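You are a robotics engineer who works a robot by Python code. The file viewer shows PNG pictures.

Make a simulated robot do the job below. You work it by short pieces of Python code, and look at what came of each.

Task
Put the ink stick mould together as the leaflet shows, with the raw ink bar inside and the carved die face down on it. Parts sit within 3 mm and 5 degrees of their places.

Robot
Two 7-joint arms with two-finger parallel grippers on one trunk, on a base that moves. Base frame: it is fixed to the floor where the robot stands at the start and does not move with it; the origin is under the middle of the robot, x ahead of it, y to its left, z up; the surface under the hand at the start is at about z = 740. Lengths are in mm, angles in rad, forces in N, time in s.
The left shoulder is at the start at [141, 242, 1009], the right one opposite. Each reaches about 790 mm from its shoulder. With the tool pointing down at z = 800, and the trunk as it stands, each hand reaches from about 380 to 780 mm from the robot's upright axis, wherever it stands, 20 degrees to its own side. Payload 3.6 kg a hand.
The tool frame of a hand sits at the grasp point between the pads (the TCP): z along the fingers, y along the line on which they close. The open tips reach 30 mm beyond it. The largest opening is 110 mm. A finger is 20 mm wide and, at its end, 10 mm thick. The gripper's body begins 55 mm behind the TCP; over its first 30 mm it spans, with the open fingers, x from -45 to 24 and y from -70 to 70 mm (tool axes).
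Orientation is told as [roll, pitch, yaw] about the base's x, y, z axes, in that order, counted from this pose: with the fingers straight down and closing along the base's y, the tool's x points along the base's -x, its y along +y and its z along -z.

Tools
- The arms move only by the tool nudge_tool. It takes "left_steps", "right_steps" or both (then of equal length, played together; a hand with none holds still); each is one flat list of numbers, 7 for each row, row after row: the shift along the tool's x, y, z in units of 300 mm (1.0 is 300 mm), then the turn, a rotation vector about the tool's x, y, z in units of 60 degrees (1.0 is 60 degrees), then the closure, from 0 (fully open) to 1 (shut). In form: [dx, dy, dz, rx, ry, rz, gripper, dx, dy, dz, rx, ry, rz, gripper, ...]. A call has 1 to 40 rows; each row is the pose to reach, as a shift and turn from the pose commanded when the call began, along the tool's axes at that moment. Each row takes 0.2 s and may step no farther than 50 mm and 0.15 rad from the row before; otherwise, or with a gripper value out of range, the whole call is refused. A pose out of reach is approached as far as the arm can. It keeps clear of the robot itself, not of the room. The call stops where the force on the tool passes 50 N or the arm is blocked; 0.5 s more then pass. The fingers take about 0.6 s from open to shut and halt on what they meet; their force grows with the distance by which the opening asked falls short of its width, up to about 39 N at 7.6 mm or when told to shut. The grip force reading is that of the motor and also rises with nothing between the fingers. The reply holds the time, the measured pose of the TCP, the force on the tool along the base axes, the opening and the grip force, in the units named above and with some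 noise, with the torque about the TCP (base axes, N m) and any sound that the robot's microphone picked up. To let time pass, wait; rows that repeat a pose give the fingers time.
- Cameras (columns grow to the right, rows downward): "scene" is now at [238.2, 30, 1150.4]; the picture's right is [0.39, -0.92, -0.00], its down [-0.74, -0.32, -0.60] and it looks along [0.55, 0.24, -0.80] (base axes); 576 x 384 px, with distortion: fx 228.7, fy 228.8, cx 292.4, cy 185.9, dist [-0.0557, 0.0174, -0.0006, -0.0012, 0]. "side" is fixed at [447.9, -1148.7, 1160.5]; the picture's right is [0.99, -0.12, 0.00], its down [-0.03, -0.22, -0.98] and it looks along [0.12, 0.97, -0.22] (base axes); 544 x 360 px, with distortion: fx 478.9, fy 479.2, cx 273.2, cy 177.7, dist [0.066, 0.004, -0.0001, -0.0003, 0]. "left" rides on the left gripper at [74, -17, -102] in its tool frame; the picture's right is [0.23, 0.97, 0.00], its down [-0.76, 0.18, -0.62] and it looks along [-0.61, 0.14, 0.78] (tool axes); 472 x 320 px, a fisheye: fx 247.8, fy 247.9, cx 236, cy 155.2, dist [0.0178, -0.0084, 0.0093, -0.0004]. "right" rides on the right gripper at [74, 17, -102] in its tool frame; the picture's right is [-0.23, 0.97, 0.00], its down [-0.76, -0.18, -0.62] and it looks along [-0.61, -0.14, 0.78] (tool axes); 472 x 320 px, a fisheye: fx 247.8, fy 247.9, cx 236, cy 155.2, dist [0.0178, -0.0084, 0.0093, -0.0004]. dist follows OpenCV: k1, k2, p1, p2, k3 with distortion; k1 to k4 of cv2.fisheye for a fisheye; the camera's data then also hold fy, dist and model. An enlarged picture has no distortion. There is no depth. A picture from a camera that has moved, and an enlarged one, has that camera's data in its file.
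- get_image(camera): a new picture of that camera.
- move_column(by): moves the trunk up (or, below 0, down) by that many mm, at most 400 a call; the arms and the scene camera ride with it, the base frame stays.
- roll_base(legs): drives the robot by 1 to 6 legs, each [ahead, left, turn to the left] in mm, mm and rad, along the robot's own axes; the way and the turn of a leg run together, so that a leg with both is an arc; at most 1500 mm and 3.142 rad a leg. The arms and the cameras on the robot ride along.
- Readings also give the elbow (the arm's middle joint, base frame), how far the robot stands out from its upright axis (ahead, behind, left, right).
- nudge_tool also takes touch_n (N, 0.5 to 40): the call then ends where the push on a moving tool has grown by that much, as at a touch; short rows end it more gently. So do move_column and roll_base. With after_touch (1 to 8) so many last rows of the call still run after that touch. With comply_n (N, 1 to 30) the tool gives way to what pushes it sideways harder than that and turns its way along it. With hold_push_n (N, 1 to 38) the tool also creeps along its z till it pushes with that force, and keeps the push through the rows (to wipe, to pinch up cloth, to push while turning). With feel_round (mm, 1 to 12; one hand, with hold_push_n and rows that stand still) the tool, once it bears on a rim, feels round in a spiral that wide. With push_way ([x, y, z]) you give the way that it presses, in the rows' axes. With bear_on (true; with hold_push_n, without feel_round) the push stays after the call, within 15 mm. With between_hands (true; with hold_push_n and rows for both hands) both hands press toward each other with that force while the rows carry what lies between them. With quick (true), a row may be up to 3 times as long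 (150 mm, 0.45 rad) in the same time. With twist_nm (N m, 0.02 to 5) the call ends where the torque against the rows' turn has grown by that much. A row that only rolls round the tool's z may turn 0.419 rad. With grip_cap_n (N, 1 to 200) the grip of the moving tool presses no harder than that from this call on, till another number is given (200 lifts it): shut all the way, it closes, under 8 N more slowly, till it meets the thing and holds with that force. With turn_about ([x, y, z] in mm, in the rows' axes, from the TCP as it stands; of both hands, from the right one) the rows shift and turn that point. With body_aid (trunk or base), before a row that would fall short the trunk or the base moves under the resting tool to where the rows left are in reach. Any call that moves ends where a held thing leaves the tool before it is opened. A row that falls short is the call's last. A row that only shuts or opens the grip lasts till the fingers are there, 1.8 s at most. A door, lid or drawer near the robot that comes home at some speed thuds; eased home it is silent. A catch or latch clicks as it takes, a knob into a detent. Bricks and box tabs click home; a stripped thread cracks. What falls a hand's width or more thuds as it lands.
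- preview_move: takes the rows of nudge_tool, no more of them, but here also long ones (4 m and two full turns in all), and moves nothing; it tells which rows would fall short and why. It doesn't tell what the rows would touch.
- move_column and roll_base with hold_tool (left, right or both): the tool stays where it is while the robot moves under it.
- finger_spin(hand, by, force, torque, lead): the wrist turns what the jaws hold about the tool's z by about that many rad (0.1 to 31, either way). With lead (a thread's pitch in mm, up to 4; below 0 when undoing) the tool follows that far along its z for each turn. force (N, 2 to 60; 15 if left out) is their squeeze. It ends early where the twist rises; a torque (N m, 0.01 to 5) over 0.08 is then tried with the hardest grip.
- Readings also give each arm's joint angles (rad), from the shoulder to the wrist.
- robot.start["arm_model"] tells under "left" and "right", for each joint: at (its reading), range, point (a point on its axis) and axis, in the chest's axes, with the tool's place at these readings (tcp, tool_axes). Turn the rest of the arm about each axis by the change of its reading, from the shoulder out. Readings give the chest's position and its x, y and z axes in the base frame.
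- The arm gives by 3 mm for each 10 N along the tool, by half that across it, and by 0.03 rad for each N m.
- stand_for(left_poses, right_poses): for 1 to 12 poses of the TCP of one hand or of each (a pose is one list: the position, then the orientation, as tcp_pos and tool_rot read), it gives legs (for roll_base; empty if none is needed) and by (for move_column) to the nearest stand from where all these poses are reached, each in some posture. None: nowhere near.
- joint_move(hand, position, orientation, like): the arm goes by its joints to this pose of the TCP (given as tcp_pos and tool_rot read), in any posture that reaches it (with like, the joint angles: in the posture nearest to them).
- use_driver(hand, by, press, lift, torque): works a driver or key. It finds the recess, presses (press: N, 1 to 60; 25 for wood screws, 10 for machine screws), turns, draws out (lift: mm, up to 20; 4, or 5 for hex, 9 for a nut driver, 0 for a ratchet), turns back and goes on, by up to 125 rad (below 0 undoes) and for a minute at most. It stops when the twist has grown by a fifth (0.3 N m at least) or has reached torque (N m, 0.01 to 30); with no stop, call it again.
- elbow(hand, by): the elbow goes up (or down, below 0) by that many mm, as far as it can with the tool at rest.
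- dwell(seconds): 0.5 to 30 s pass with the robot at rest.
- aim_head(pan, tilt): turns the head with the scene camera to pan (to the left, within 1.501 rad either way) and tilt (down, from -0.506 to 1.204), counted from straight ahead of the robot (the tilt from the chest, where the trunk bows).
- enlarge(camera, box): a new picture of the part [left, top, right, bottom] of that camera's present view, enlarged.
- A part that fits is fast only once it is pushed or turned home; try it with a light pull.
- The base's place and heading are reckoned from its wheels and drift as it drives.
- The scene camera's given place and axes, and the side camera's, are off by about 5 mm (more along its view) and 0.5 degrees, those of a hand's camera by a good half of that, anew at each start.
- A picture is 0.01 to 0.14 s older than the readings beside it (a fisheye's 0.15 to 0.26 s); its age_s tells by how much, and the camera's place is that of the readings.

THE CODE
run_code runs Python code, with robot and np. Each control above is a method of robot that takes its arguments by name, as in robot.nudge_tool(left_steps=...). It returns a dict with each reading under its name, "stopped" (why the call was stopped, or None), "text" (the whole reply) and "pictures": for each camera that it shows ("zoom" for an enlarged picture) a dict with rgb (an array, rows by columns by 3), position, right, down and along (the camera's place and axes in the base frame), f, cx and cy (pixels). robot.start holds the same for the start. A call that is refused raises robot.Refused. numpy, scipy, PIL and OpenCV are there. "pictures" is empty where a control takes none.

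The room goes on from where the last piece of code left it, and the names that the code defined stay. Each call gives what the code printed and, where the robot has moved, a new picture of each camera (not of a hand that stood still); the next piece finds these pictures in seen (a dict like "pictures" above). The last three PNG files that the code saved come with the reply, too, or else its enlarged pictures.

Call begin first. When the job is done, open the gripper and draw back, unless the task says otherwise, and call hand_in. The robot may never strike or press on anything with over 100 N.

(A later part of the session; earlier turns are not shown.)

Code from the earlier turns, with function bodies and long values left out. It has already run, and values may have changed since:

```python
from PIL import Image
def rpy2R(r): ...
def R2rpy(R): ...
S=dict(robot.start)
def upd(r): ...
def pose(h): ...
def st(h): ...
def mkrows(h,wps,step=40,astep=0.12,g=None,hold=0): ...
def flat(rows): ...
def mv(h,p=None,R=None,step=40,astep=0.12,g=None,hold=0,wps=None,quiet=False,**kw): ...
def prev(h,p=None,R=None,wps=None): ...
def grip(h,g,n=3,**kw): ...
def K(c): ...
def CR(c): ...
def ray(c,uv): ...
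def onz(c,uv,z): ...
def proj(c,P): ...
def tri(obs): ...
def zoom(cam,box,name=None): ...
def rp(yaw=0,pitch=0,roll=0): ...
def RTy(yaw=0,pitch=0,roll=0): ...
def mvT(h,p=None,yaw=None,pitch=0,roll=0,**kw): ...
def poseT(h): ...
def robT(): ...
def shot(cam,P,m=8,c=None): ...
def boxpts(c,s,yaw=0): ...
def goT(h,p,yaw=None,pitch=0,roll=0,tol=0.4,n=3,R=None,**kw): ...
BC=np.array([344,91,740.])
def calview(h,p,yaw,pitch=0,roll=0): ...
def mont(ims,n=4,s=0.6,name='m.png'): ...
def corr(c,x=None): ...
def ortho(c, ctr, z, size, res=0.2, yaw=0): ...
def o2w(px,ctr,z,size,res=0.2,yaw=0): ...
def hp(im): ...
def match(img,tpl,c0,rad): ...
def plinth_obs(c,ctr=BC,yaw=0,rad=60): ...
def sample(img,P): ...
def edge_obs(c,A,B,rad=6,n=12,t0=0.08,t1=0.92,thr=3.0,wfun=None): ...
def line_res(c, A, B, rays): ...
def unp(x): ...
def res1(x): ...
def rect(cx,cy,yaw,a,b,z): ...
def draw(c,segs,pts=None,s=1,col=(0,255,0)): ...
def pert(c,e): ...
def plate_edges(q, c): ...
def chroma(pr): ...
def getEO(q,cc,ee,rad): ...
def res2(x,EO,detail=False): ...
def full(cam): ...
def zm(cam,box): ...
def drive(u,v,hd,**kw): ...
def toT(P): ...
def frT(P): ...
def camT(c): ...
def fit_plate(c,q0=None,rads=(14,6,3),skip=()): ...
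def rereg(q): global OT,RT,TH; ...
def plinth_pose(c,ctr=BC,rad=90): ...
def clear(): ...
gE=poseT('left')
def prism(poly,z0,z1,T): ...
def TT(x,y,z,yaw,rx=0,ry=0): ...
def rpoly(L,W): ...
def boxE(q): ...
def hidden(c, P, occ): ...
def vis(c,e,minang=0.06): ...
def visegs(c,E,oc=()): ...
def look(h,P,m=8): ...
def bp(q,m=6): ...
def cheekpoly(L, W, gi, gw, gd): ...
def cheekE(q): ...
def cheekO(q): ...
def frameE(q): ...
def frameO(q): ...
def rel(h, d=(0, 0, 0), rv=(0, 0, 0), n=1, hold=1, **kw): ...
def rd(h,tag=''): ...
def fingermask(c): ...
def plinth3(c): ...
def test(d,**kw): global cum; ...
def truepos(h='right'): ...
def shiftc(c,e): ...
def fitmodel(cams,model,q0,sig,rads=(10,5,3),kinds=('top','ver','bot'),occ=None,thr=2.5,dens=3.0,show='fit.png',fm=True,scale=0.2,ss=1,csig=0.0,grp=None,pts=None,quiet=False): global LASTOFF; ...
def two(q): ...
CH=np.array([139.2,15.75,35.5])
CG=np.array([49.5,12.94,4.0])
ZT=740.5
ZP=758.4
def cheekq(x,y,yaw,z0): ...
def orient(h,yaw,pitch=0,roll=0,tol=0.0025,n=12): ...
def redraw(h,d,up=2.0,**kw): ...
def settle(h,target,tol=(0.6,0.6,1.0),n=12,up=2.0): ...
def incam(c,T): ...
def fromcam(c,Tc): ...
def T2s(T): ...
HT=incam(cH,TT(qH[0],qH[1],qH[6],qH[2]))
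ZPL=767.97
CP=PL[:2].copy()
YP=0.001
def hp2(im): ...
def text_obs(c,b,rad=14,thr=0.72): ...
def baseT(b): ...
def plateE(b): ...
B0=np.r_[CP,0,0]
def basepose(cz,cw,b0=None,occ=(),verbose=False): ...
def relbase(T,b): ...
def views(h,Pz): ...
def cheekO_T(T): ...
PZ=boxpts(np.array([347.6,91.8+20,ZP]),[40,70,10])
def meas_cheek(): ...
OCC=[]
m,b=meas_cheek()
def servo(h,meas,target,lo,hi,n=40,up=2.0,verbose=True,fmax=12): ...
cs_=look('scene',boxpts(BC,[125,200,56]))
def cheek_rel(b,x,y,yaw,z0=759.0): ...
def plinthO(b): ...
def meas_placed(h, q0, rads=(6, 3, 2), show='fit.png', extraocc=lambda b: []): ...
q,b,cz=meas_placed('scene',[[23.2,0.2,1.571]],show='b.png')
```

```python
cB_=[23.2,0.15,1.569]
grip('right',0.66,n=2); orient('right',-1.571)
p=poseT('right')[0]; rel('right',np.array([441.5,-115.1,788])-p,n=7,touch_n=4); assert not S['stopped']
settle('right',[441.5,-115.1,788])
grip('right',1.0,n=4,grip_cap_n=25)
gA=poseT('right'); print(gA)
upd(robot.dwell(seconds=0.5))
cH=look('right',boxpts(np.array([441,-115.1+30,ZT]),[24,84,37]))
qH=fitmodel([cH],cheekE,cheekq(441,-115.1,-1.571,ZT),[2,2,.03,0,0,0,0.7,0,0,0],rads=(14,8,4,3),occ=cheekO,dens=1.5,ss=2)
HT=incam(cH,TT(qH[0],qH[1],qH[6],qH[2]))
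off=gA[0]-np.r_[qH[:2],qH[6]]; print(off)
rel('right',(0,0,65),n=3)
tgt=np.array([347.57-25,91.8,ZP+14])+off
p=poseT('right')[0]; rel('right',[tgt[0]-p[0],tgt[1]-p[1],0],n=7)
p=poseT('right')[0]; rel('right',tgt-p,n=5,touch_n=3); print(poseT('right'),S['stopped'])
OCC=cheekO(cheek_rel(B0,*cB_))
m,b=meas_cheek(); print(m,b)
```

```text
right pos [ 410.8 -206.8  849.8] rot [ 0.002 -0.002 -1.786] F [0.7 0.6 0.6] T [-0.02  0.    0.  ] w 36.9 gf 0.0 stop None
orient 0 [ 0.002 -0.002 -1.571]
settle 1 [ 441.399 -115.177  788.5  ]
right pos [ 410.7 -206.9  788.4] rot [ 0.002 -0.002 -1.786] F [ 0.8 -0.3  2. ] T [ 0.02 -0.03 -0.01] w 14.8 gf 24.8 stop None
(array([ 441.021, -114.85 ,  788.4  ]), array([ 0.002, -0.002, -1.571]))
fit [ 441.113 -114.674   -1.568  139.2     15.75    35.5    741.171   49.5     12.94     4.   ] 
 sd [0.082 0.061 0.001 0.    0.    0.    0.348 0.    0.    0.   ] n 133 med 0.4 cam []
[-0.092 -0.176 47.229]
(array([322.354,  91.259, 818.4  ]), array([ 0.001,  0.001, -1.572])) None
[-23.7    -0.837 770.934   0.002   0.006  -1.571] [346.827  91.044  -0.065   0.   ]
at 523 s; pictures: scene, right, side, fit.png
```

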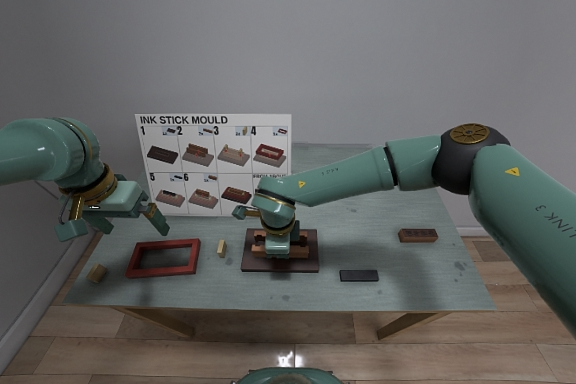

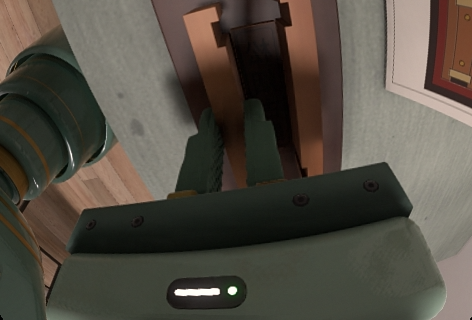

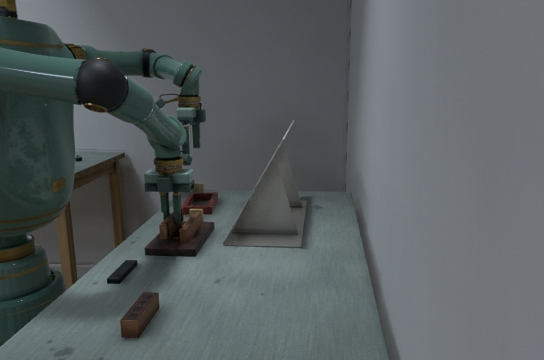

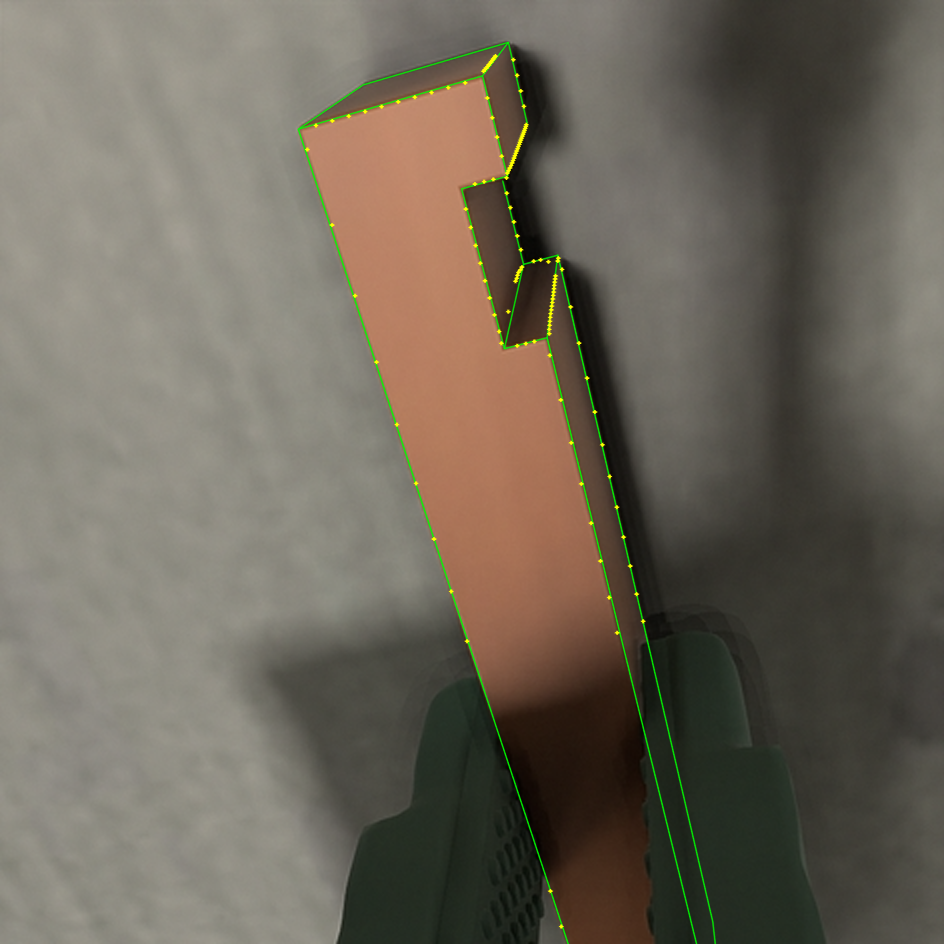

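```python
rel('right',[-25.0-m[0],-m[1],-6.5],n=4,touch_n=2); print(S['stopped']); m,b=meas_cheek(); print(m,b)
rel('right',[0,0,-9],n=14,touch_n=2); print(S['stopped']); m,b=meas_cheek(); print(m,b,S['right_contact_force'],S['right_torque'])
cz,cw=views('right',PZ); T=fromcam(cz,HT); b=basepose(cz,cw,occ=cheekO_T(T)+OCC,verbose=True)
E=prism(cheekpoly(CH[0],CH[1],*CG),0,CH[2],T)+cheekE(cheek_rel(b,*cB_,759.5))
im=draw(cz,visegs(cz,E),s=2); Image.fromarray(im).save('a.png')
```

```text
None
[-24.933   0.649 764.501   0.001   0.008  -1.571] [346.751  91.966   0.69    0.001]
stopped in row 10 (right hand): the force on the tool changed by as much as was asked; the commanded pose now lies on the row's line, as far along as the tool got
[-23.293   1.068 760.435   0.001   0.006  -1.571] [348.31   92.491   0.067   0.001] [-0.4, -0.2, -0.9] [-0.04, 0.0, 0.02]
base [348.318  92.476   0.027   0.002] patches 15 edges [(3, 38), (6, 40), (9, 23)] sd [0.023 0.027 0.066 0.001] med 0.17
at 528 s; pictures: scene, right, side, a.png
```

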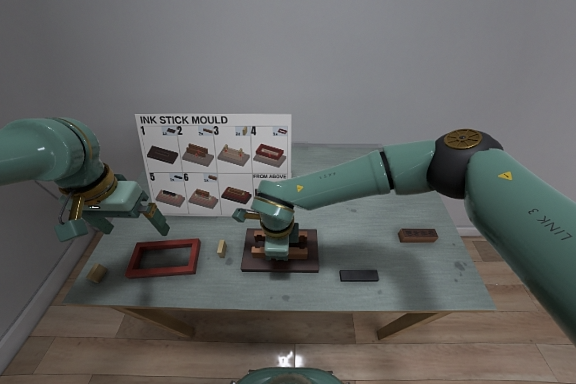

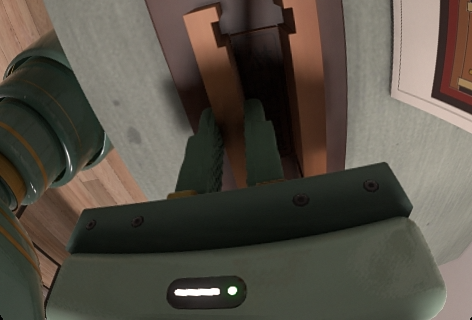

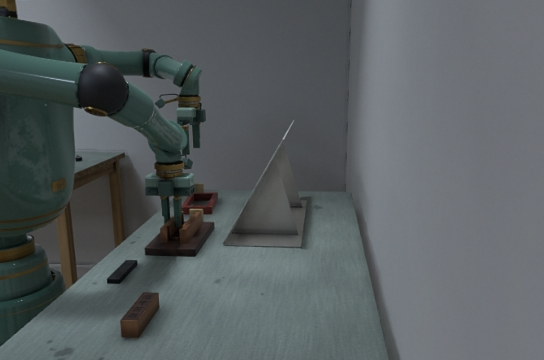

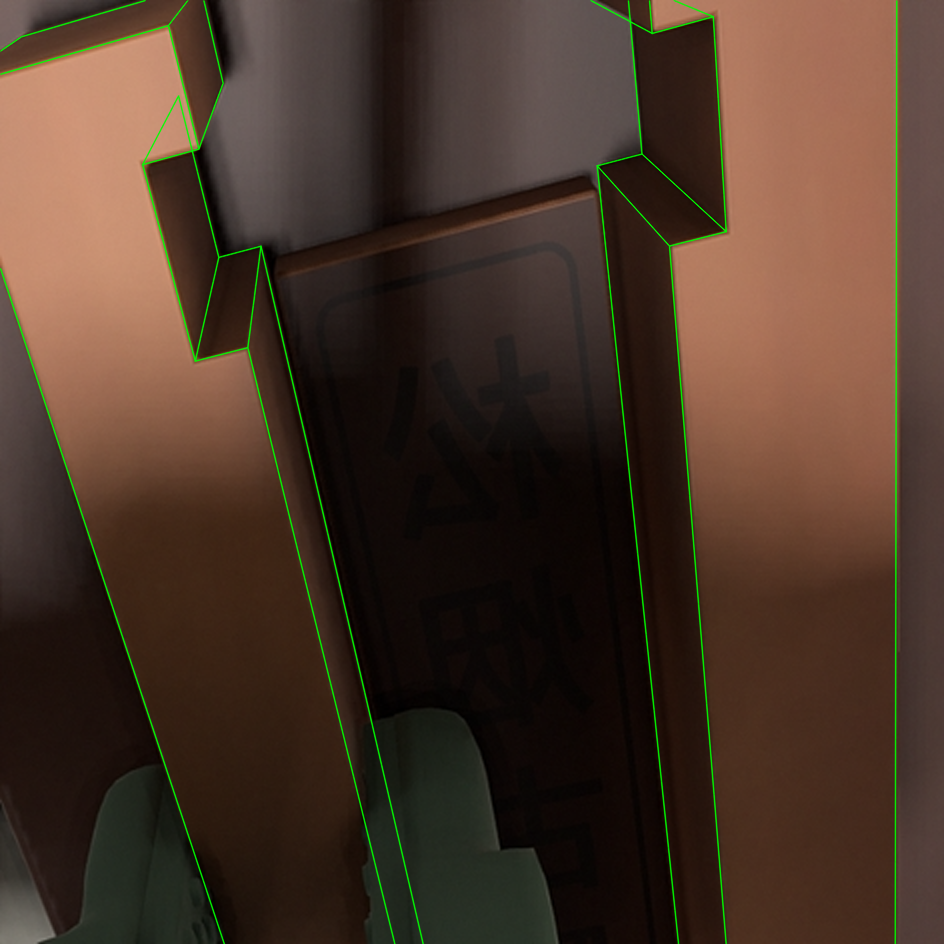

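```python
res=servo('right',meas_cheek,[-23.5,0.15,760.0],[-0.35,-0.17,-1.5],[0.35,0.17,0.6],n=60)
assert res is not None
grip('right',0.765,n=4)
rel('right',(0,0,45),n=6,touch_n=3); print(S['stopped'])
goT('right',[347.6,85,855],-1.571,n=0)
grip('right',0.1,n=2)
q,b,cz=meas_placed('right',[[23.2,0.15,1.569],[-23.5,0.15,-1.571]],show='a.png')
goT('right',[340,-120,900],-1.571,n=0)
q,b,cz=meas_placed('scene',[[23.2,0.15,1.569],[-23.5,0.15,-1.571]],show='b.png')
```

```text
0 [0.2  0.95 0.47] [ 0.001  0.006 -1.571] [348.33  92.46   0.03   0.  ] [ 0.1 -0.5 -0.9]
1 [-0.19 -0.72  0.11] [ 0.001  0.006 -1.571] [347.63  92.08  -0.66   0.  ] [1.1 0.6 1.9]
2 [-0.68 -0.48 -0.12] [ 0.     0.004 -1.571] [347.71  91.99  -0.62   0.  ] [ 0.7 -0.3  2.4]
3 [-1.16  0.58 -0.18] [ 0.001  0.004 -1.571] [346.6   92.47  -0.07   0.  ] [-0.5  1.   4.6]
4 [-0.43  0.8  -0.03] [ 0.     0.005 -1.571] [347.33  92.31   1.35   0.  ] [-0.2  0.8  0.4]
5 [-0.84 -0.81  0.11] [ 0.001  0.003 -1.572] [347.39  92.1    0.19   0.  ] [0.  0.6 0.9]
6 [-0.8   0.26 -0.08] [ 0.001  0.003 -1.572] [346.9   92.49   0.21   0.  ] [-1.1  0.5  1.1]
7 [-0.84  0.57 -0.04] [ 0.002  0.003 -1.571] [346.9   92.52   0.15   0.  ] [ 1.3 -0.3  1.1]
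8 [-1.19  0.26 -0.1 ] [ 0.001  0.003 -1.572] [346.86  92.52   0.14   0.  ] [0.1 0.9 2.4]
9 [-0.49 -0.85 -0.  ] [ 0.002  0.003 -1.571] [347.29  91.96   0.83   0.  ] [-0.7  0.8  0.9]
10 [-0.68 -0.56  0.21] [ 0.002  0.005 -1.571] [347.35  91.96   0.74   0.  ] [ 0.  -0.2  0.2]
11 [ 0.04 -0.43 -0.06] [ 0.     0.004 -1.571] [348.27  91.36   0.24  -0.  ] [-0.2  0.5  2.2]
12 [-0.4  -0.26 -0.05] [ 0.     0.004 -1.571] [348.26  91.32   0.23   0.  ] [-0.1 -0.2  1.3]
13 [0.37 0.19 0.14] [ 0.003  0.005 -1.571] [348.    91.62   0.92   0.  ] [-0.3 -0.1 -0.6]
14 [ 0.19  0.41 -0.14] [ 0.003  0.005 -1.57 ] [347.3   91.87  -0.92   0.  ] [ 0.5 -0.7  1.1]
15 [ 0.21  0.07 -0.14] [ 0.002  0.005 -1.571] [347.29  91.93  -0.92   0.  ] [ 0.7 -1.   1.2]
ok 15 [-23.29    0.219 759.863   0.002   0.005  -1.571]
right pos [339.3  20.7 806.4] rot [ 0.001  0.003 -1.788] F [-0.5 -0.5 -0.6] T [-0.05  0.02  0.  ] w 25.9 gf 0.0 stop None
None
right T [346.364  86.784 855.9  ] [ 0.001  0.003 -1.573] F [-0.2  0.   0. ] w 25.9 it 0 None []
right pos [361.3  10.7 855.7] rot [ 0.     0.003 -1.788] F [ 0.6 -1.2  0.8] T [ 0.02  0.01 -0.01] w 99.4 gf 0.1 stop None
base [347.073  93.302  -0.067   0.001] patches 30 edges [(0, 27), (3, 33), (9, 39)] sd [0.016 0.032 0.073 0.   ] med 0.12
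fit [ 23.174  -0.248   1.568 -23.287   0.139  -1.572 759.75 ] 
 sd [0.023 0.106 0.    0.031 0.035 0.    0.106] n 321 med 0.27 cam []
right T [ 341.093 -117.559  899.4  ] [ 0.003 -0.003 -1.573] F [ 0.2 -0.2 -0.2] w 99.4 it 0 None []
base [347.459  91.822  -0.224  -0.   ] patches 10 edges [(0, 40), (3, 40), (6, 40)] sd [0.085 0.022 0.156 0.001] med 0.13
fit [ 23.497   0.159   1.569 -22.82    0.14   -1.574 759.734] 
 sd [0.061 0.022 0.001 0.055 0.034 0.001 0.106] n 335 med 0.29 cam []
at 558 s; pictures: scene, right, side, a.png, b.png
```

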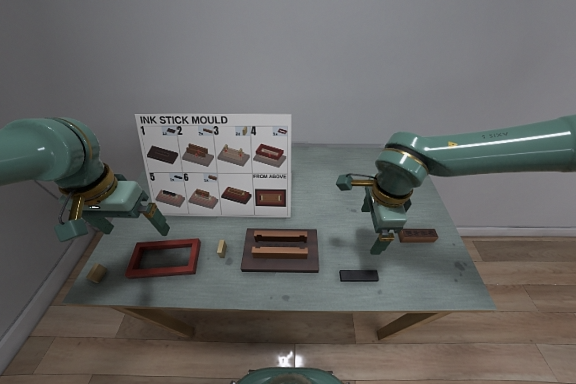

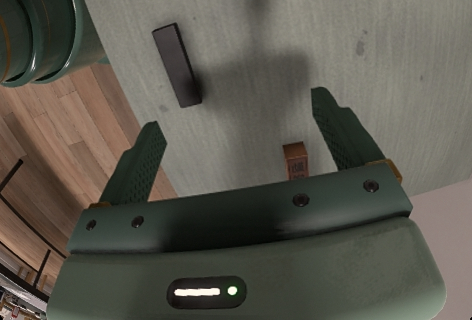

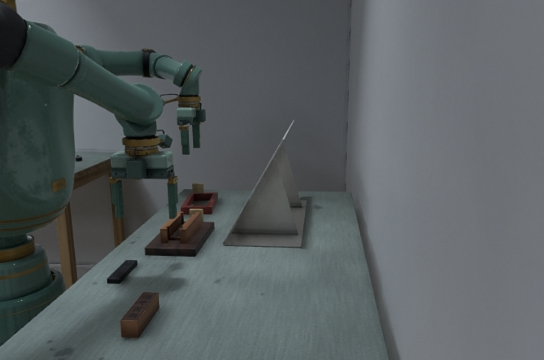

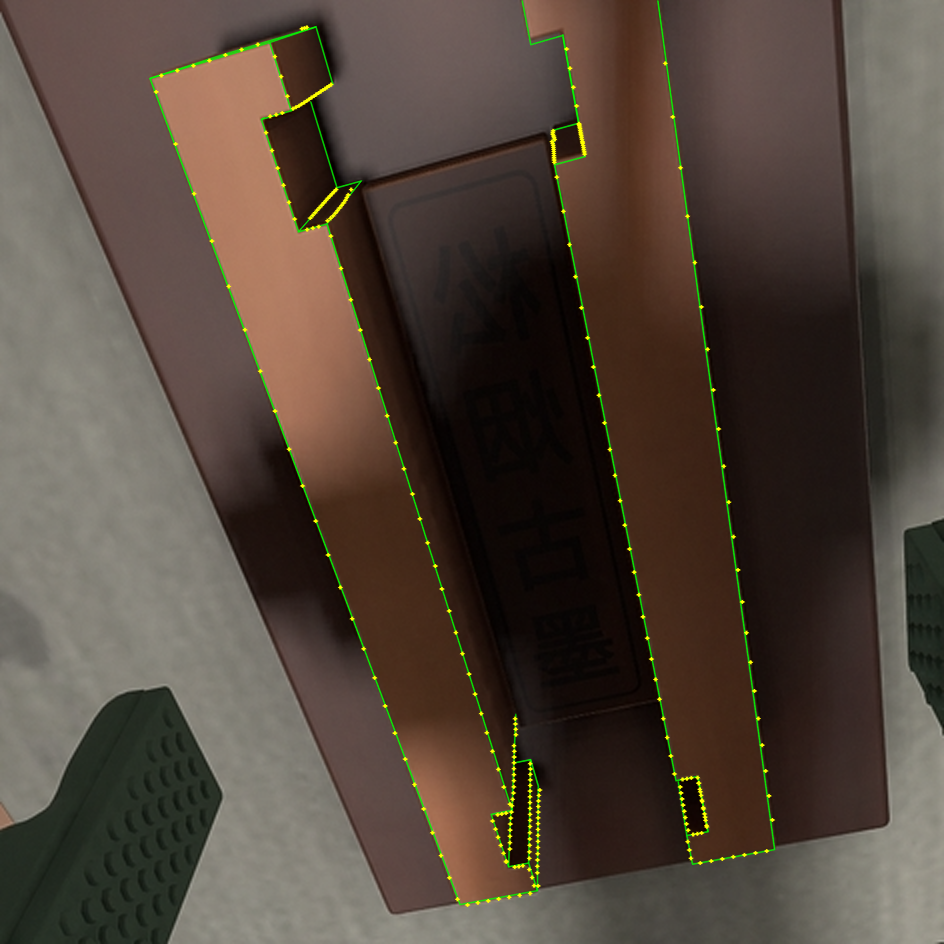

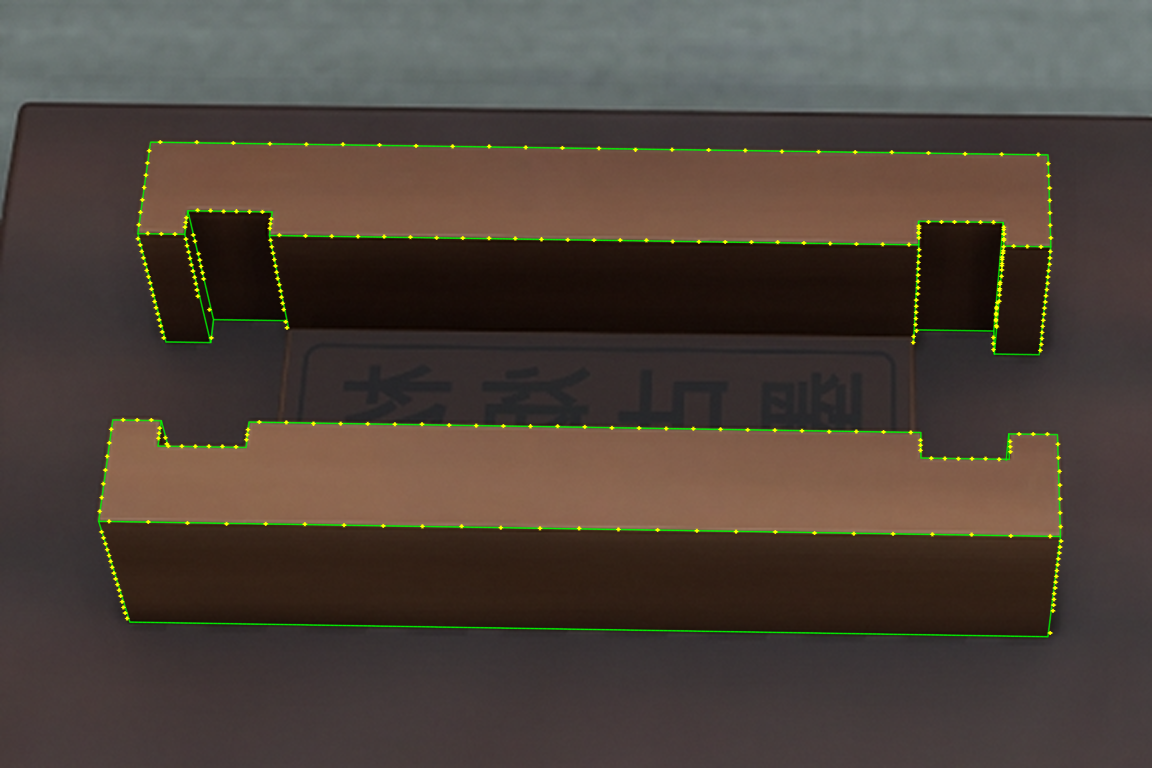

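```python
ASM={'B':[23.2,0.15,1.569],'A':[-23.25,0.14,-1.573]}; ZC0=759.7; ZCT=ZC0+CH[2]
EP=np.array([36.54,11.77,35.6])
def pick_end(x,y,yaw):
    global HT,gE
    grip('left',0.68,n=2)
    goT('left',[x,y,830],yaw,n=0); orient('left',yaw)
    qq=np.r_[x,y,yaw,EP,ZT]
    c=look('left',bp(qq,14)); qq=fitmodel([c],boxE,qq,[3,3,.05,0,0,0,0.5],rads=(20,10,5,3),dens=2,show=None)
    if abs(qq[2]-yaw)>0.02: yaw=qq[2]; orient('left',yaw)
    tg=np.array([qq[0],qq[1],789])
    rel('left',tg-poseT('left')[0],n=6,touch_n=4); assert not S['stopped']
    settle('left',tg)
    grip('left',1.0,n=4,grip_cap_n=15)
    gE=poseT('left'); upd(robot.dwell(seconds=0.5))
    qq[:3]=[gE[0][0],gE[0][1],gE[1][2]]
    c=look('left',bp(qq,10)); qq=fitmodel([c],boxE,qq,[3,3,.02,0,0,0,0.7],rads=(20,10,5,3),dens=1.2,ss=2)
    HT=incam(c,TT(qq[0],qq[1],qq[6],qq[2]))
    return gE[0]-np.r_[qq[:2],qq[6]]
off=pick_end(341.4,249.6,0.0); print(off,gE)
```

```text
left pos [377.2 306.9 950.3] rot [ 0.004 -0.004 -0.212] F [-0.5  0.1 -0.5] T [0.04 0.02 0.01] w 36.0 gf 0.0 stop None
left T [341.119 250.748 829.4  ] [0.001 0.003 0.001] F [ 0.7 -0.3  0.5] w 36.0 it 0 None []
orient 3 [-0.002  0.002  0.   ]
fit [341.622 249.721  -0.006  36.54   11.77   35.6   740.249] 
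 sd [0.128 0.044 0.002 0.    0.    0.    0.294] n 104 med 0.12 cam []
settle 11 [339.229 250.028 787.1  ]
left pos [389.2 171.2 786.8] rot [-0.002 -0.001 -0.215] F [-0.3  0.1  1.6] T [0.02 0.01 0.03] w 11.1 gf 12.8 stop None
fit [341.136 249.071  -0.002  36.54   11.77   35.6   739.802] 
 sd [0.129 0.061 0.003 0.    0.    0.    0.262] n 89 med 0.08 cam []
[-1.886  0.859 46.998] (array([339.25, 249.93, 786.8 ]), array([-0.002, -0.001,  0.   ]))
at 583 s; pictures: scene, left, side, fit.png
```

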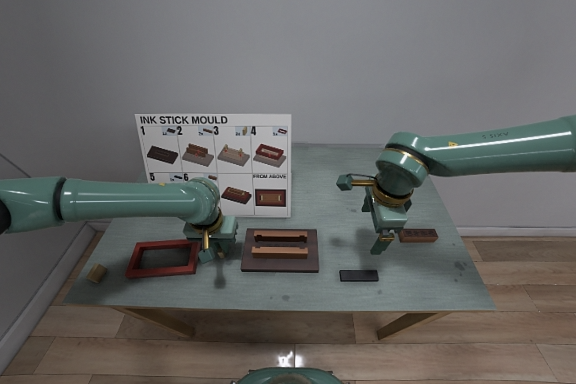

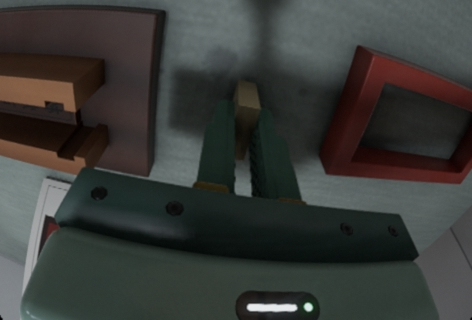

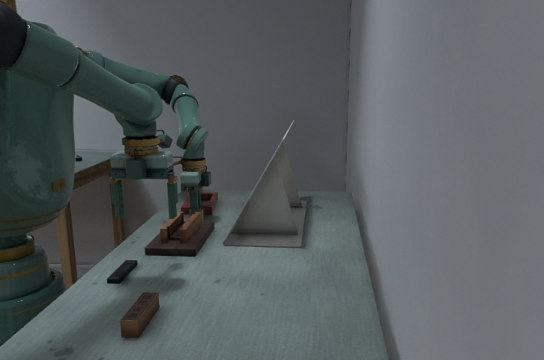

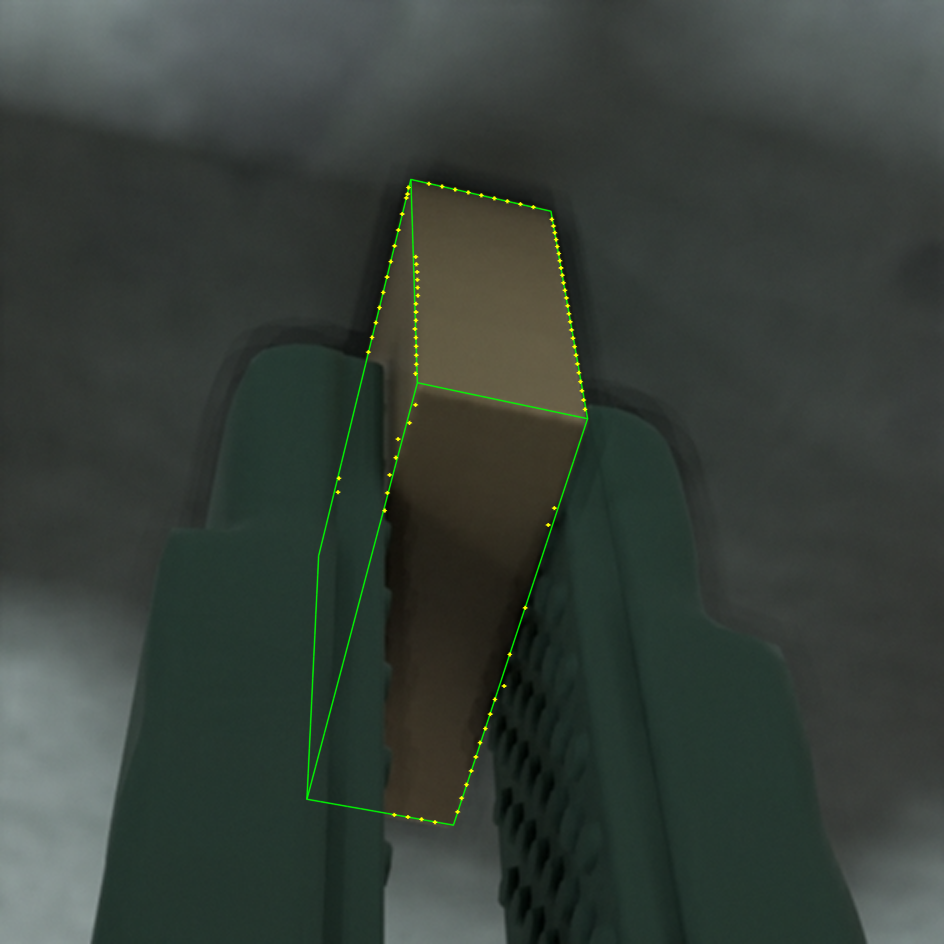

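```python
def asmE(b):
    return cheekE(cheek_rel(b,*ASM['A'],ZC0))+cheekE(cheek_rel(b,*ASM['B'],ZC0))
def asmO(b):
    return cheekO(cheek_rel(b,*ASM['A'],ZC0))+cheekO(cheek_rel(b,*ASM['B'],ZC0))+plinthO(b)
def endO(T,m=0.8): return [(T[0],T[1],[-EP[0]/2-m,-EP[1]/2-m,-m],[EP[0]/2+m,EP[1]/2+m,EP[2]+m])]
def endE(T): return prism(rpoly(EP[0],EP[1]),0,EP[2],T)
XO=lambda b:[]
def meas_end(sgn,show=None,quiet=True):
    upd(robot.dwell(seconds=0.5)); c=full('left')
    cz=shot('left',boxpts(np.array([CP[0],CP[1]+sgn*50,ZCT-6]),[66,50,12]),c=c,m=4)
    cw=shot('left',boxpts(np.r_[CP,ZCT-10],[70,146,12]),c=c,m=4)
    T=fromcam(cz,HT)
    b=fitmodel([cz,cw],asmE,B0,[2,2,1,.01],rads=(12,5,3),kinds=('top',),occ=lambda b:asmO(b)+endO(T)+XO(b),dens=1.3,show=None,quiet=quiet)
    if show:
        mont([draw(x,visegs(x,asmE(b)+endE(T),asmO(b)+endO(T,0)),s=2) for x in(cz,cw)],2,0.8,show)
    return relbase(T,b),b
rel('left',(0,0,75),n=4)
tgt=np.array([CP[0],CP[1]+56.1,ZCT+8])+off
p=poseT('left')[0]; rel('left',[tgt[0]-p[0],tgt[1]-p[1],0],n=5)
p=poseT('left')[0]; rel('left',tgt-p,n=4,touch_n=3); print(poseT('left'),S['stopped'])
m,b=meas_end(1,'a.png',False); print(m,b)
cs_=shot('scene',boxpts(np.array([CP[0],CP[1]+50,ZP]),[70,70,80])); Image.fromarray(cs_['rgb']).save('b.png')
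```

```text
(array([348.498, 149.589, 848.7  ]), array([-0.002,  0.001,  0.   ])) None
fit [348.949  92.668   1.14   -0.   ] 
 sd [0.032 0.032 0.064 0.   ] n 248 med 0.35 cam []
[  2.453  56.211 800.962  -0.001  -0.     -0.001] [348.949  92.668   1.14   -0.   ]
at 588 s; pictures: scene, left, side, a.png, b.png
```

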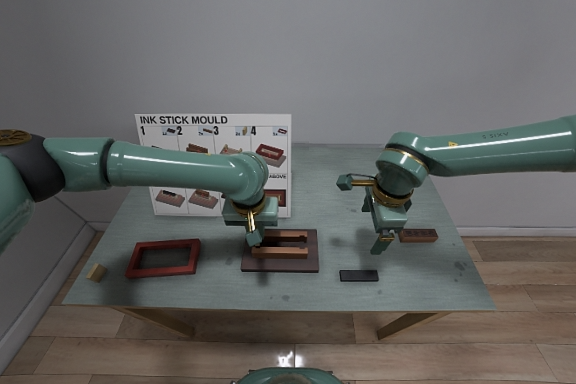

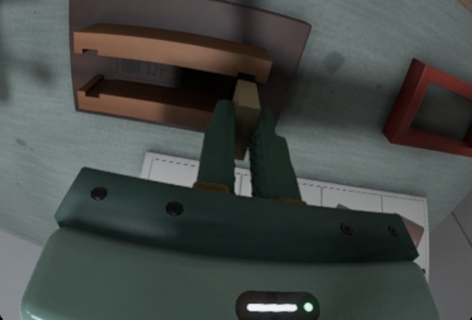

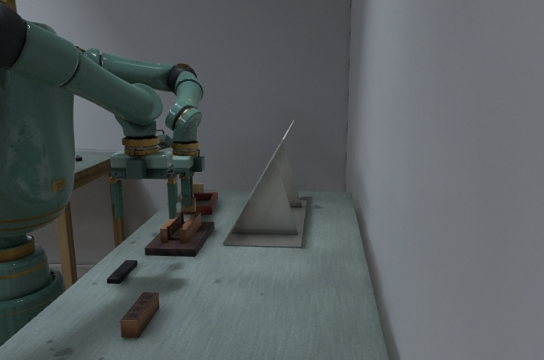

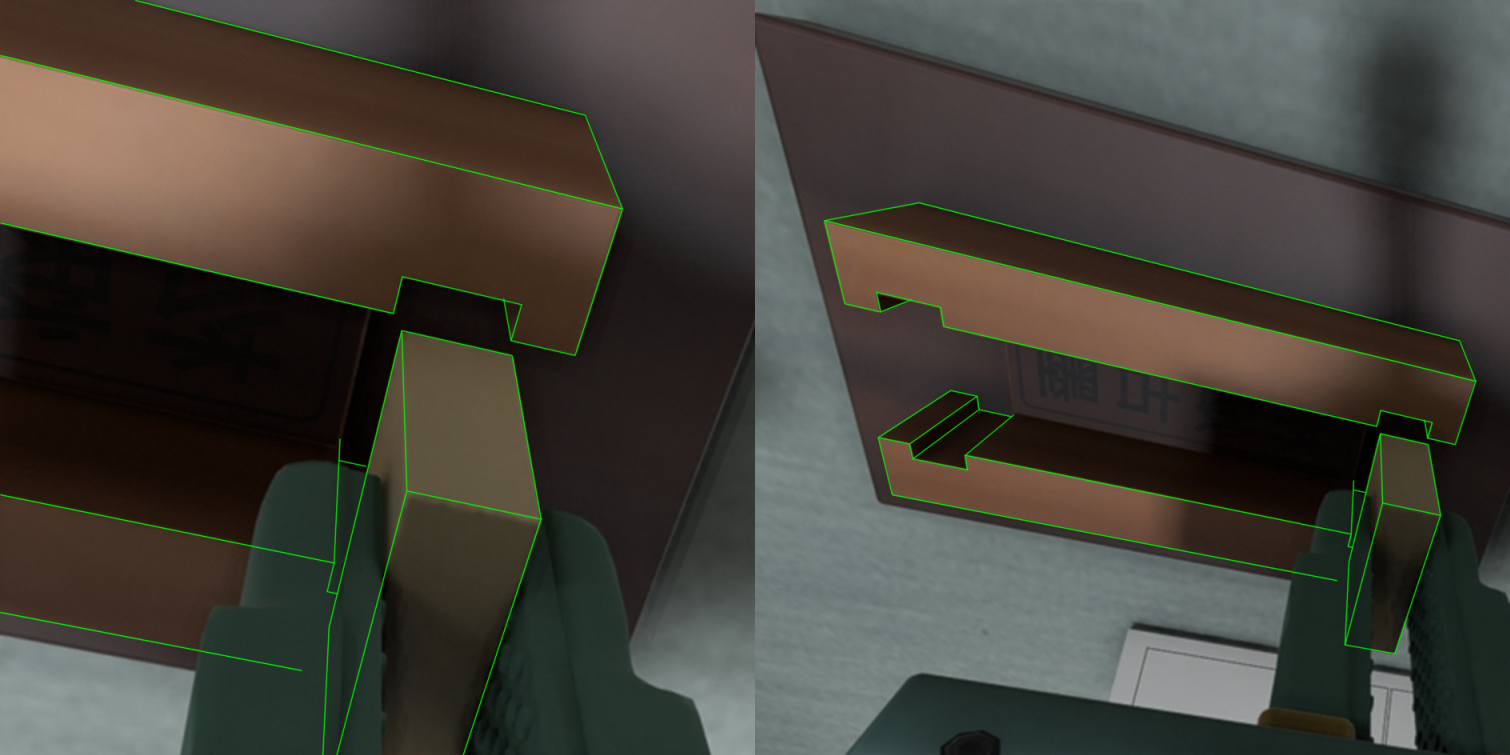

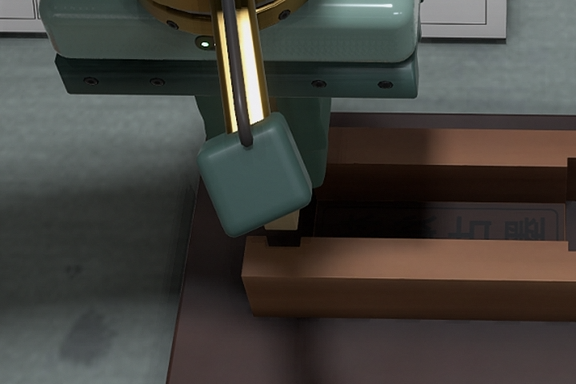

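```python
rel('left',[-m[0],56.1-m[1],-2.0],n=2); m,b=meas_end(1); print(m)
goT('right',[335,-40,850],0.0,roll=0.0,n=0)
def cross(cam,m,sgn,name,rads=(20,10,5,3),sig=[3,3,3,.02]):
    c=look(cam,boxpts(np.array([CP[0],CP[1]+sgn*45,ZCT-12]),[70,56,50]),m=3)
    def Tw(b,mm): R,p=baseT(b); T=TT(mm[0],mm[1],mm[2],mm[5],mm[3],mm[4]); return (R@T[0],R@T[1]+p)
    b=fitmodel([c],asmE,B0,sig,rads=rads,occ=lambda b:asmO(b)+endO(Tw(b,m))+XO(b),dens=1.5,show=None,kinds=('top','ver'))
    Image.fromarray(draw(c,visegs(c,asmE(b)+endE(Tw(b,m)),asmO(b)+endO(Tw(b,m),0)),s=2)).save(name)
    q=fitmodel([c],lambda q:endE(Tw(b,np.r_[q,m[3:]])),m[:3],[1,0.2,1],rads=(6,3),kinds=('bot','ver'),occ=lambda q:asmO(b),dens=1.2,show=None)
    return q
print(cross('right',m,1,'a.png'))
c=zm('side',[150,195,215,250]); Image.fromarray(c['rgb']).save('b.png')
```

```text
[ -0.013  56.535 798.976  -0.001  -0.001  -0.001]
right T [336.169 -40.737 851.2  ] [0.002 0.001 0.001] F [-0.5 -0.2 -0.2] w 99.4 it 0 None []
fit [348.269  93.013   1.402   0.001] 
 sd [0.086 0.172 0.164 0.001] n 131 med 0.18 cam []
fit [ -0.018  56.4   799.744] 
 sd [0.089 0.161 0.166] n 93 med 0.33 cam []
[ -0.018  56.4   799.744]
at 592 s; pictures: scene, right, side, a.png, b.png
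```

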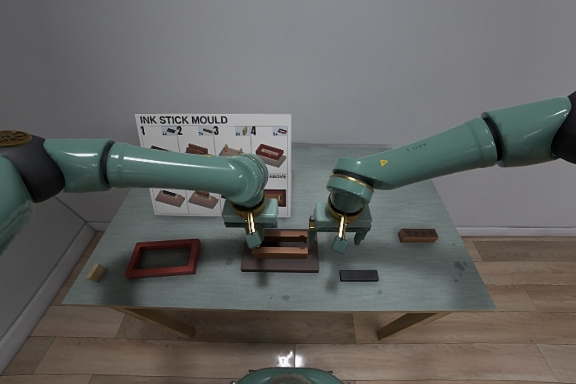

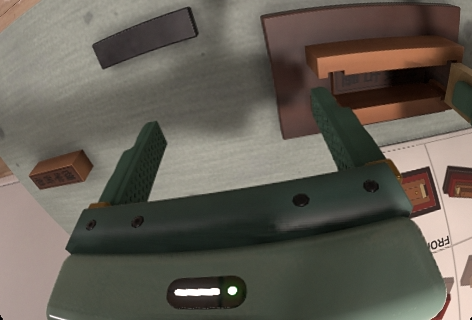

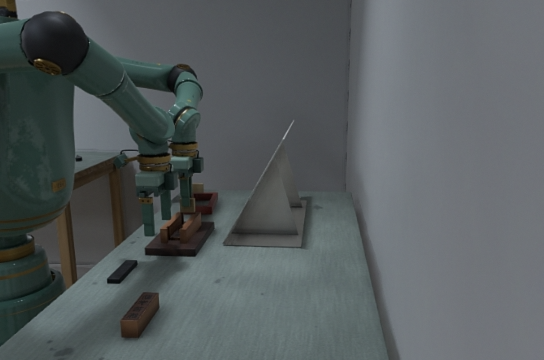

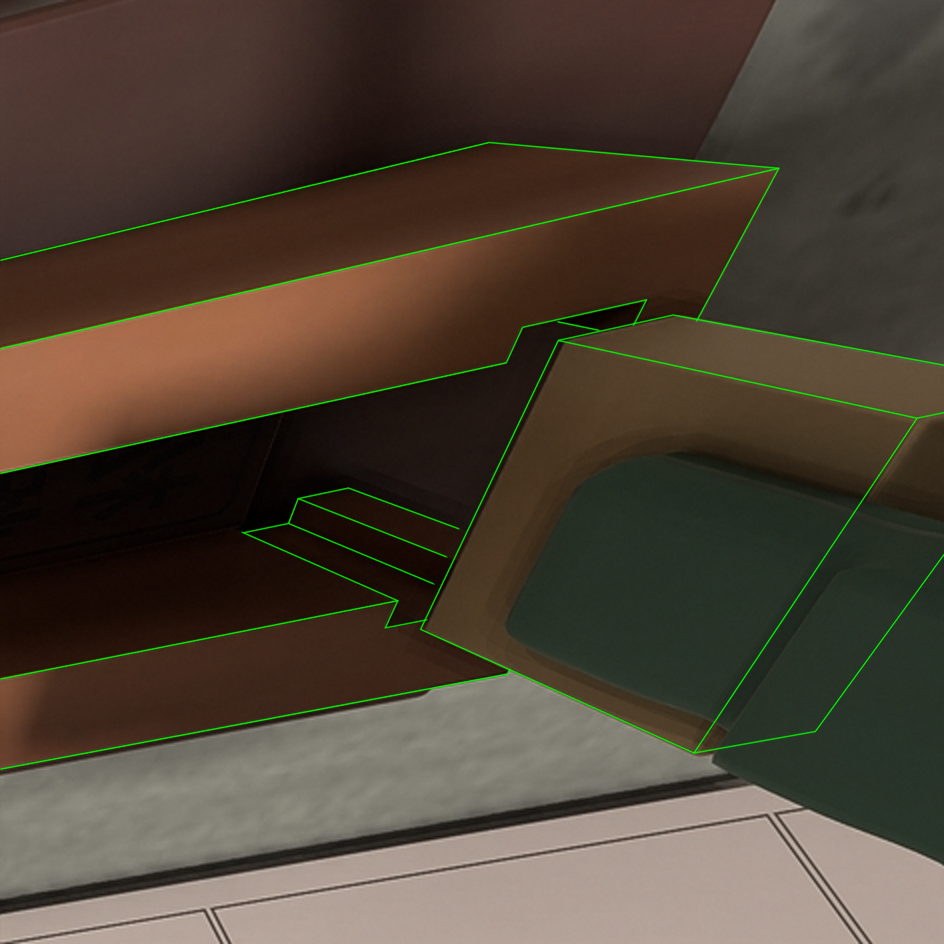

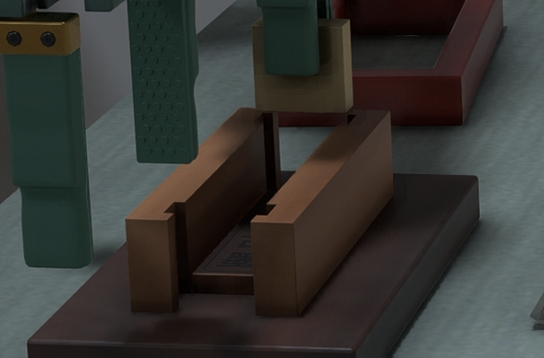

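```python
def servo2(h,meas,target,ok,n=80,up=2.0,fmax=12):
    cum=np.zeros(3); smp=[]; target=np.array(target,float); log=[]
    for i in range(n):
        m,b=meas(); e=m[:3]-target; F=np.array(S[h+'_contact_force']); log.append(np.r_[e,m[3:],F])
        if ok(e,m): print(np.array(log).round(3)[-25:]); print('ok',i,m,b); return m,b
        if np.linalg.norm(F)>fmax or np.abs(e).max()>8: print(np.array(log)); print('abort'); return None
        smp.append(cum-e); d=np.mean(smp[-15:],0)-cum; redraw(h,d,up); cum=cum+d
    print(np.array(log)); print('not converged'); return None
def ok_end(e,m):
    if abs(e[0])<0.9 and abs(e[1])<0.55 and m[2]<ZCT-1.2: return True
    return abs(e[0])<0.55 and abs(e[1])<0.17 and e[2]<0.6
res=servo2('left',lambda:meas_end(1),[0.1,56.1,ZCT+0.9],ok_end)
m,b=meas_end(1,'a.png',False); print(m)
print(cross('right',m,1,'b.png'))
```

```text
[[-0.031  0.455  2.875 -0.001 -0.001 -0.001 -0.7   -0.6   -0.5  ]
 [-0.213  0.354  0.384  0.    -0.001 -0.    -0.2    0.4    0.   ]
 [-0.135  0.46  -0.29  -0.001 -0.    -0.001  0.3   -0.1    1.3  ]
 [-0.043 -0.526 -0.195 -0.    -0.002 -0.001 -0.3   -0.5   -0.3  ]
 [-1.591 -0.697 -0.241 -0.002  0.001 -0.001 -0.9   -0.7    0.2  ]
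 [-1.225 -0.195 -0.675 -0.001 -0.001 -0.001 -0.6   -0.3    0.   ]
 [-1.195 -0.223  0.362 -0.    -0.001 -0.001  0.2   -0.6   -0.1  ]
 [-1.469  0.746  0.478 -0.    -0.    -0.001  0.1    0.    -0.8  ]
 [-0.45   0.786 -0.645 -0.001  0.    -0.001 -0.2    0.     0.1  ]
 [-0.538 -0.236 -0.543 -0.001  0.001 -0.001  0.     0.1   -0.7  ]
 [-0.725  0.635  0.088 -0.    -0.001 -0.001  0.4   -1.2    0.   ]
 [-0.852  0.534 -0.377  0.    -0.    -0.001 -0.1    0.5    1.   ]
 [ 0.201  0.493 -0.312  0.    -0.002 -0.001  0.6    0.     0.2  ]
 [ 0.248 -0.534 -0.385 -0.001  0.    -0.001 -0.1    0.5    0.8  ]
 [ 0.302  0.429 -0.163  0.    -0.    -0.001  0.4   -0.6   -1.3  ]
 [ 0.775  0.437 -1.626 -0.001  0.001 -0.001 -0.2    0.5   -0.6  ]
 [-0.235  0.528  0.154  0.     0.    -0.     0.4   -0.1    0.6  ]
 [ 0.751  0.477 -0.358  0.001  0.002 -0.     0.     0.    -0.7  ]
 [ 0.24  -0.305 -0.326 -0.001  0.001 -0.001 -0.3    0.1    0.1  ]
 [ 0.279 -0.353  0.123 -0.001  0.001 -0.001 -0.1   -0.3   -0.6  ]
 [ 0.34   0.641 -0.206  0.    -0.001 -0.    -0.7    0.2   -0.2  ]
 [-0.09  -0.3   -0.9   -0.001  0.    -0.001  0.7   -0.1    0.1  ]
 [-0.303  0.168  0.236  0.002  0.    -0.    -0.9   -0.5   -0.7  ]]
ok 22 [ -0.203  56.268 796.336   0.002   0.     -0.   ] [347.153  91.727   0.47   -0.001]
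fit [347.168  91.811   0.439  -0.001] 
 sd [0.034 0.033 0.065 0.   ] n 224 med 0.37 cam []
[ -0.199  56.176 796.374   0.002   0.     -0.   ]
fit [347.725  93.117   1.1     0.002] 
 sd [0.089 0.177 0.169 0.001] n 120 med 0.19 cam []
fit [ -0.225  56.06  796.909] 
 sd [0.086 0.159 0.167] n 97 med 0.3 cam []
[ -0.225  56.06  796.909]
at 625 s; pictures: scene, side, a.png, b.png
```

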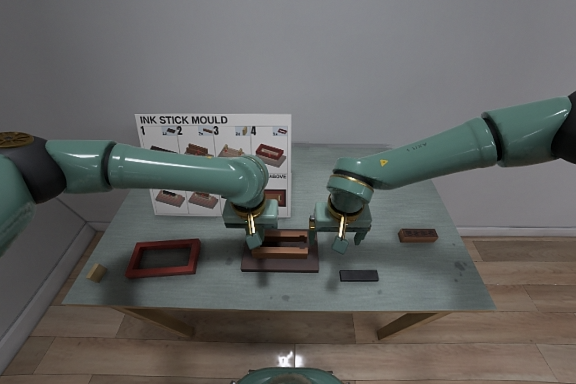

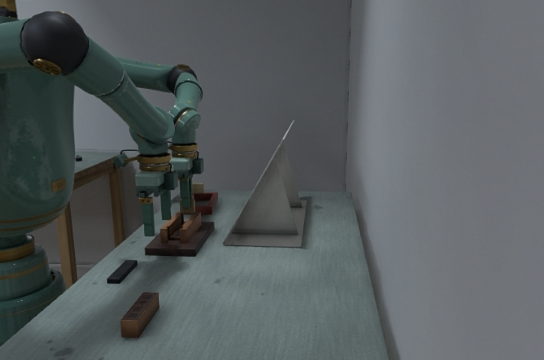

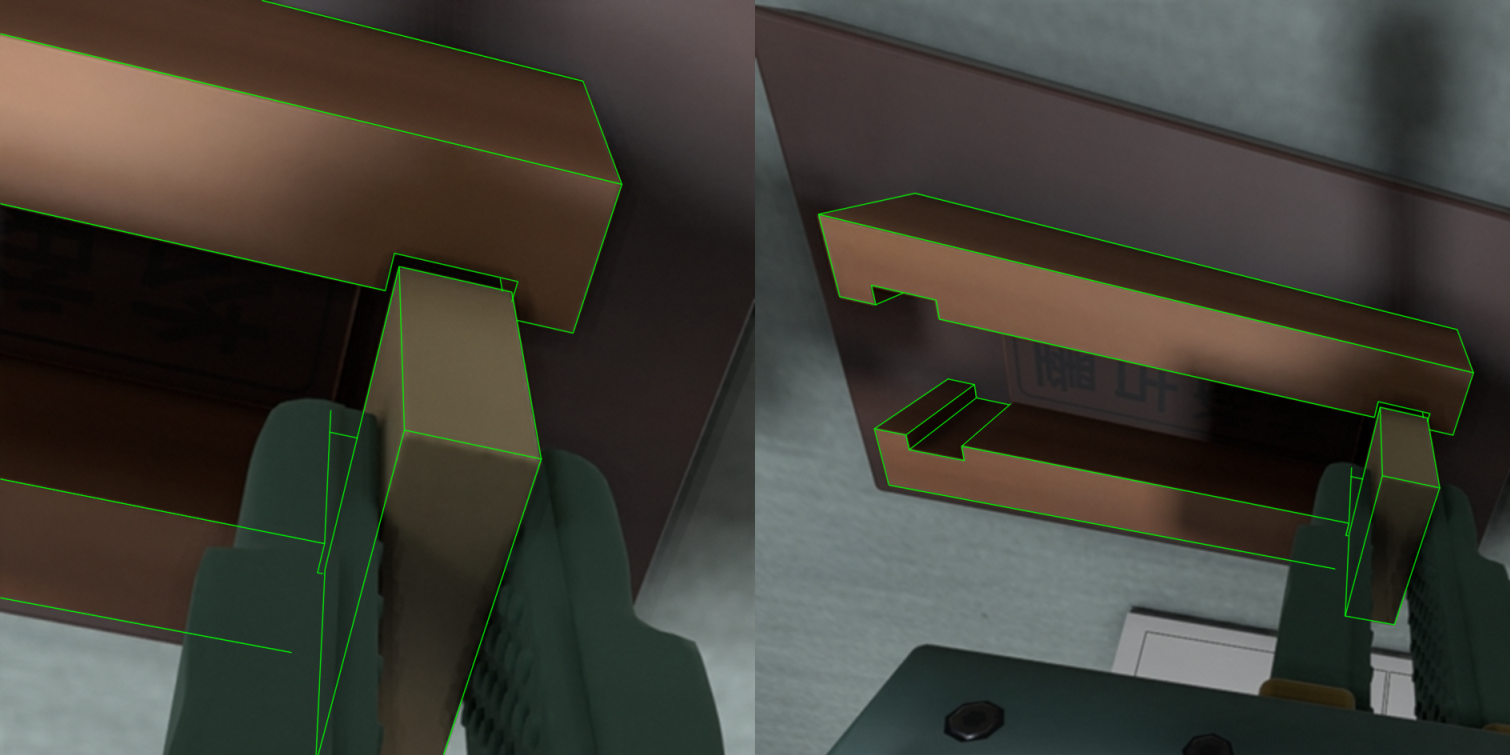

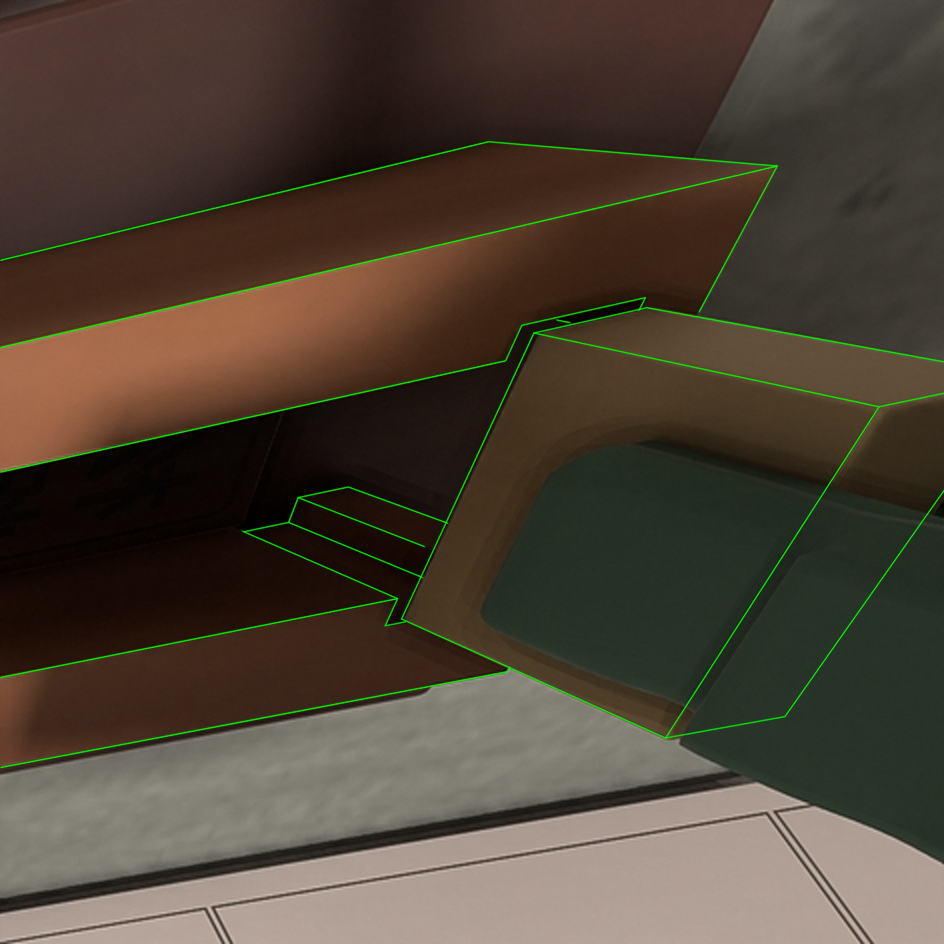

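```python
r=grip('left',0.857,n=4); print([l for l in r['text'].split('\n') if ':' not in l or 'sound' in l or 'heard' in l])
upd(robot.dwell(seconds=0.5))
a=shot('right',boxpts(np.array([CP[0],CP[1]+45,ZCT-12]),[70,56,50]),m=3)
b_=shot('left',boxpts(np.array([CP[0],CP[1]+50,ZCT-6]),[66,50,12]),m=4)
c=zm('side',[150,195,215,250])
mont([a['rgb'],b_['rgb'],c['rgb']],3,1,'a.png')
```

```text
left pos [373.4  72.  844.2] rot [ 0.     0.002 -0.214] F [ 0.2 -0.5 -0.3] T [-0.01  0.   -0.09] w 15.2 gf 0.0 stop None
[]
at 627 s; pictures: scene, left, side, a.png
```

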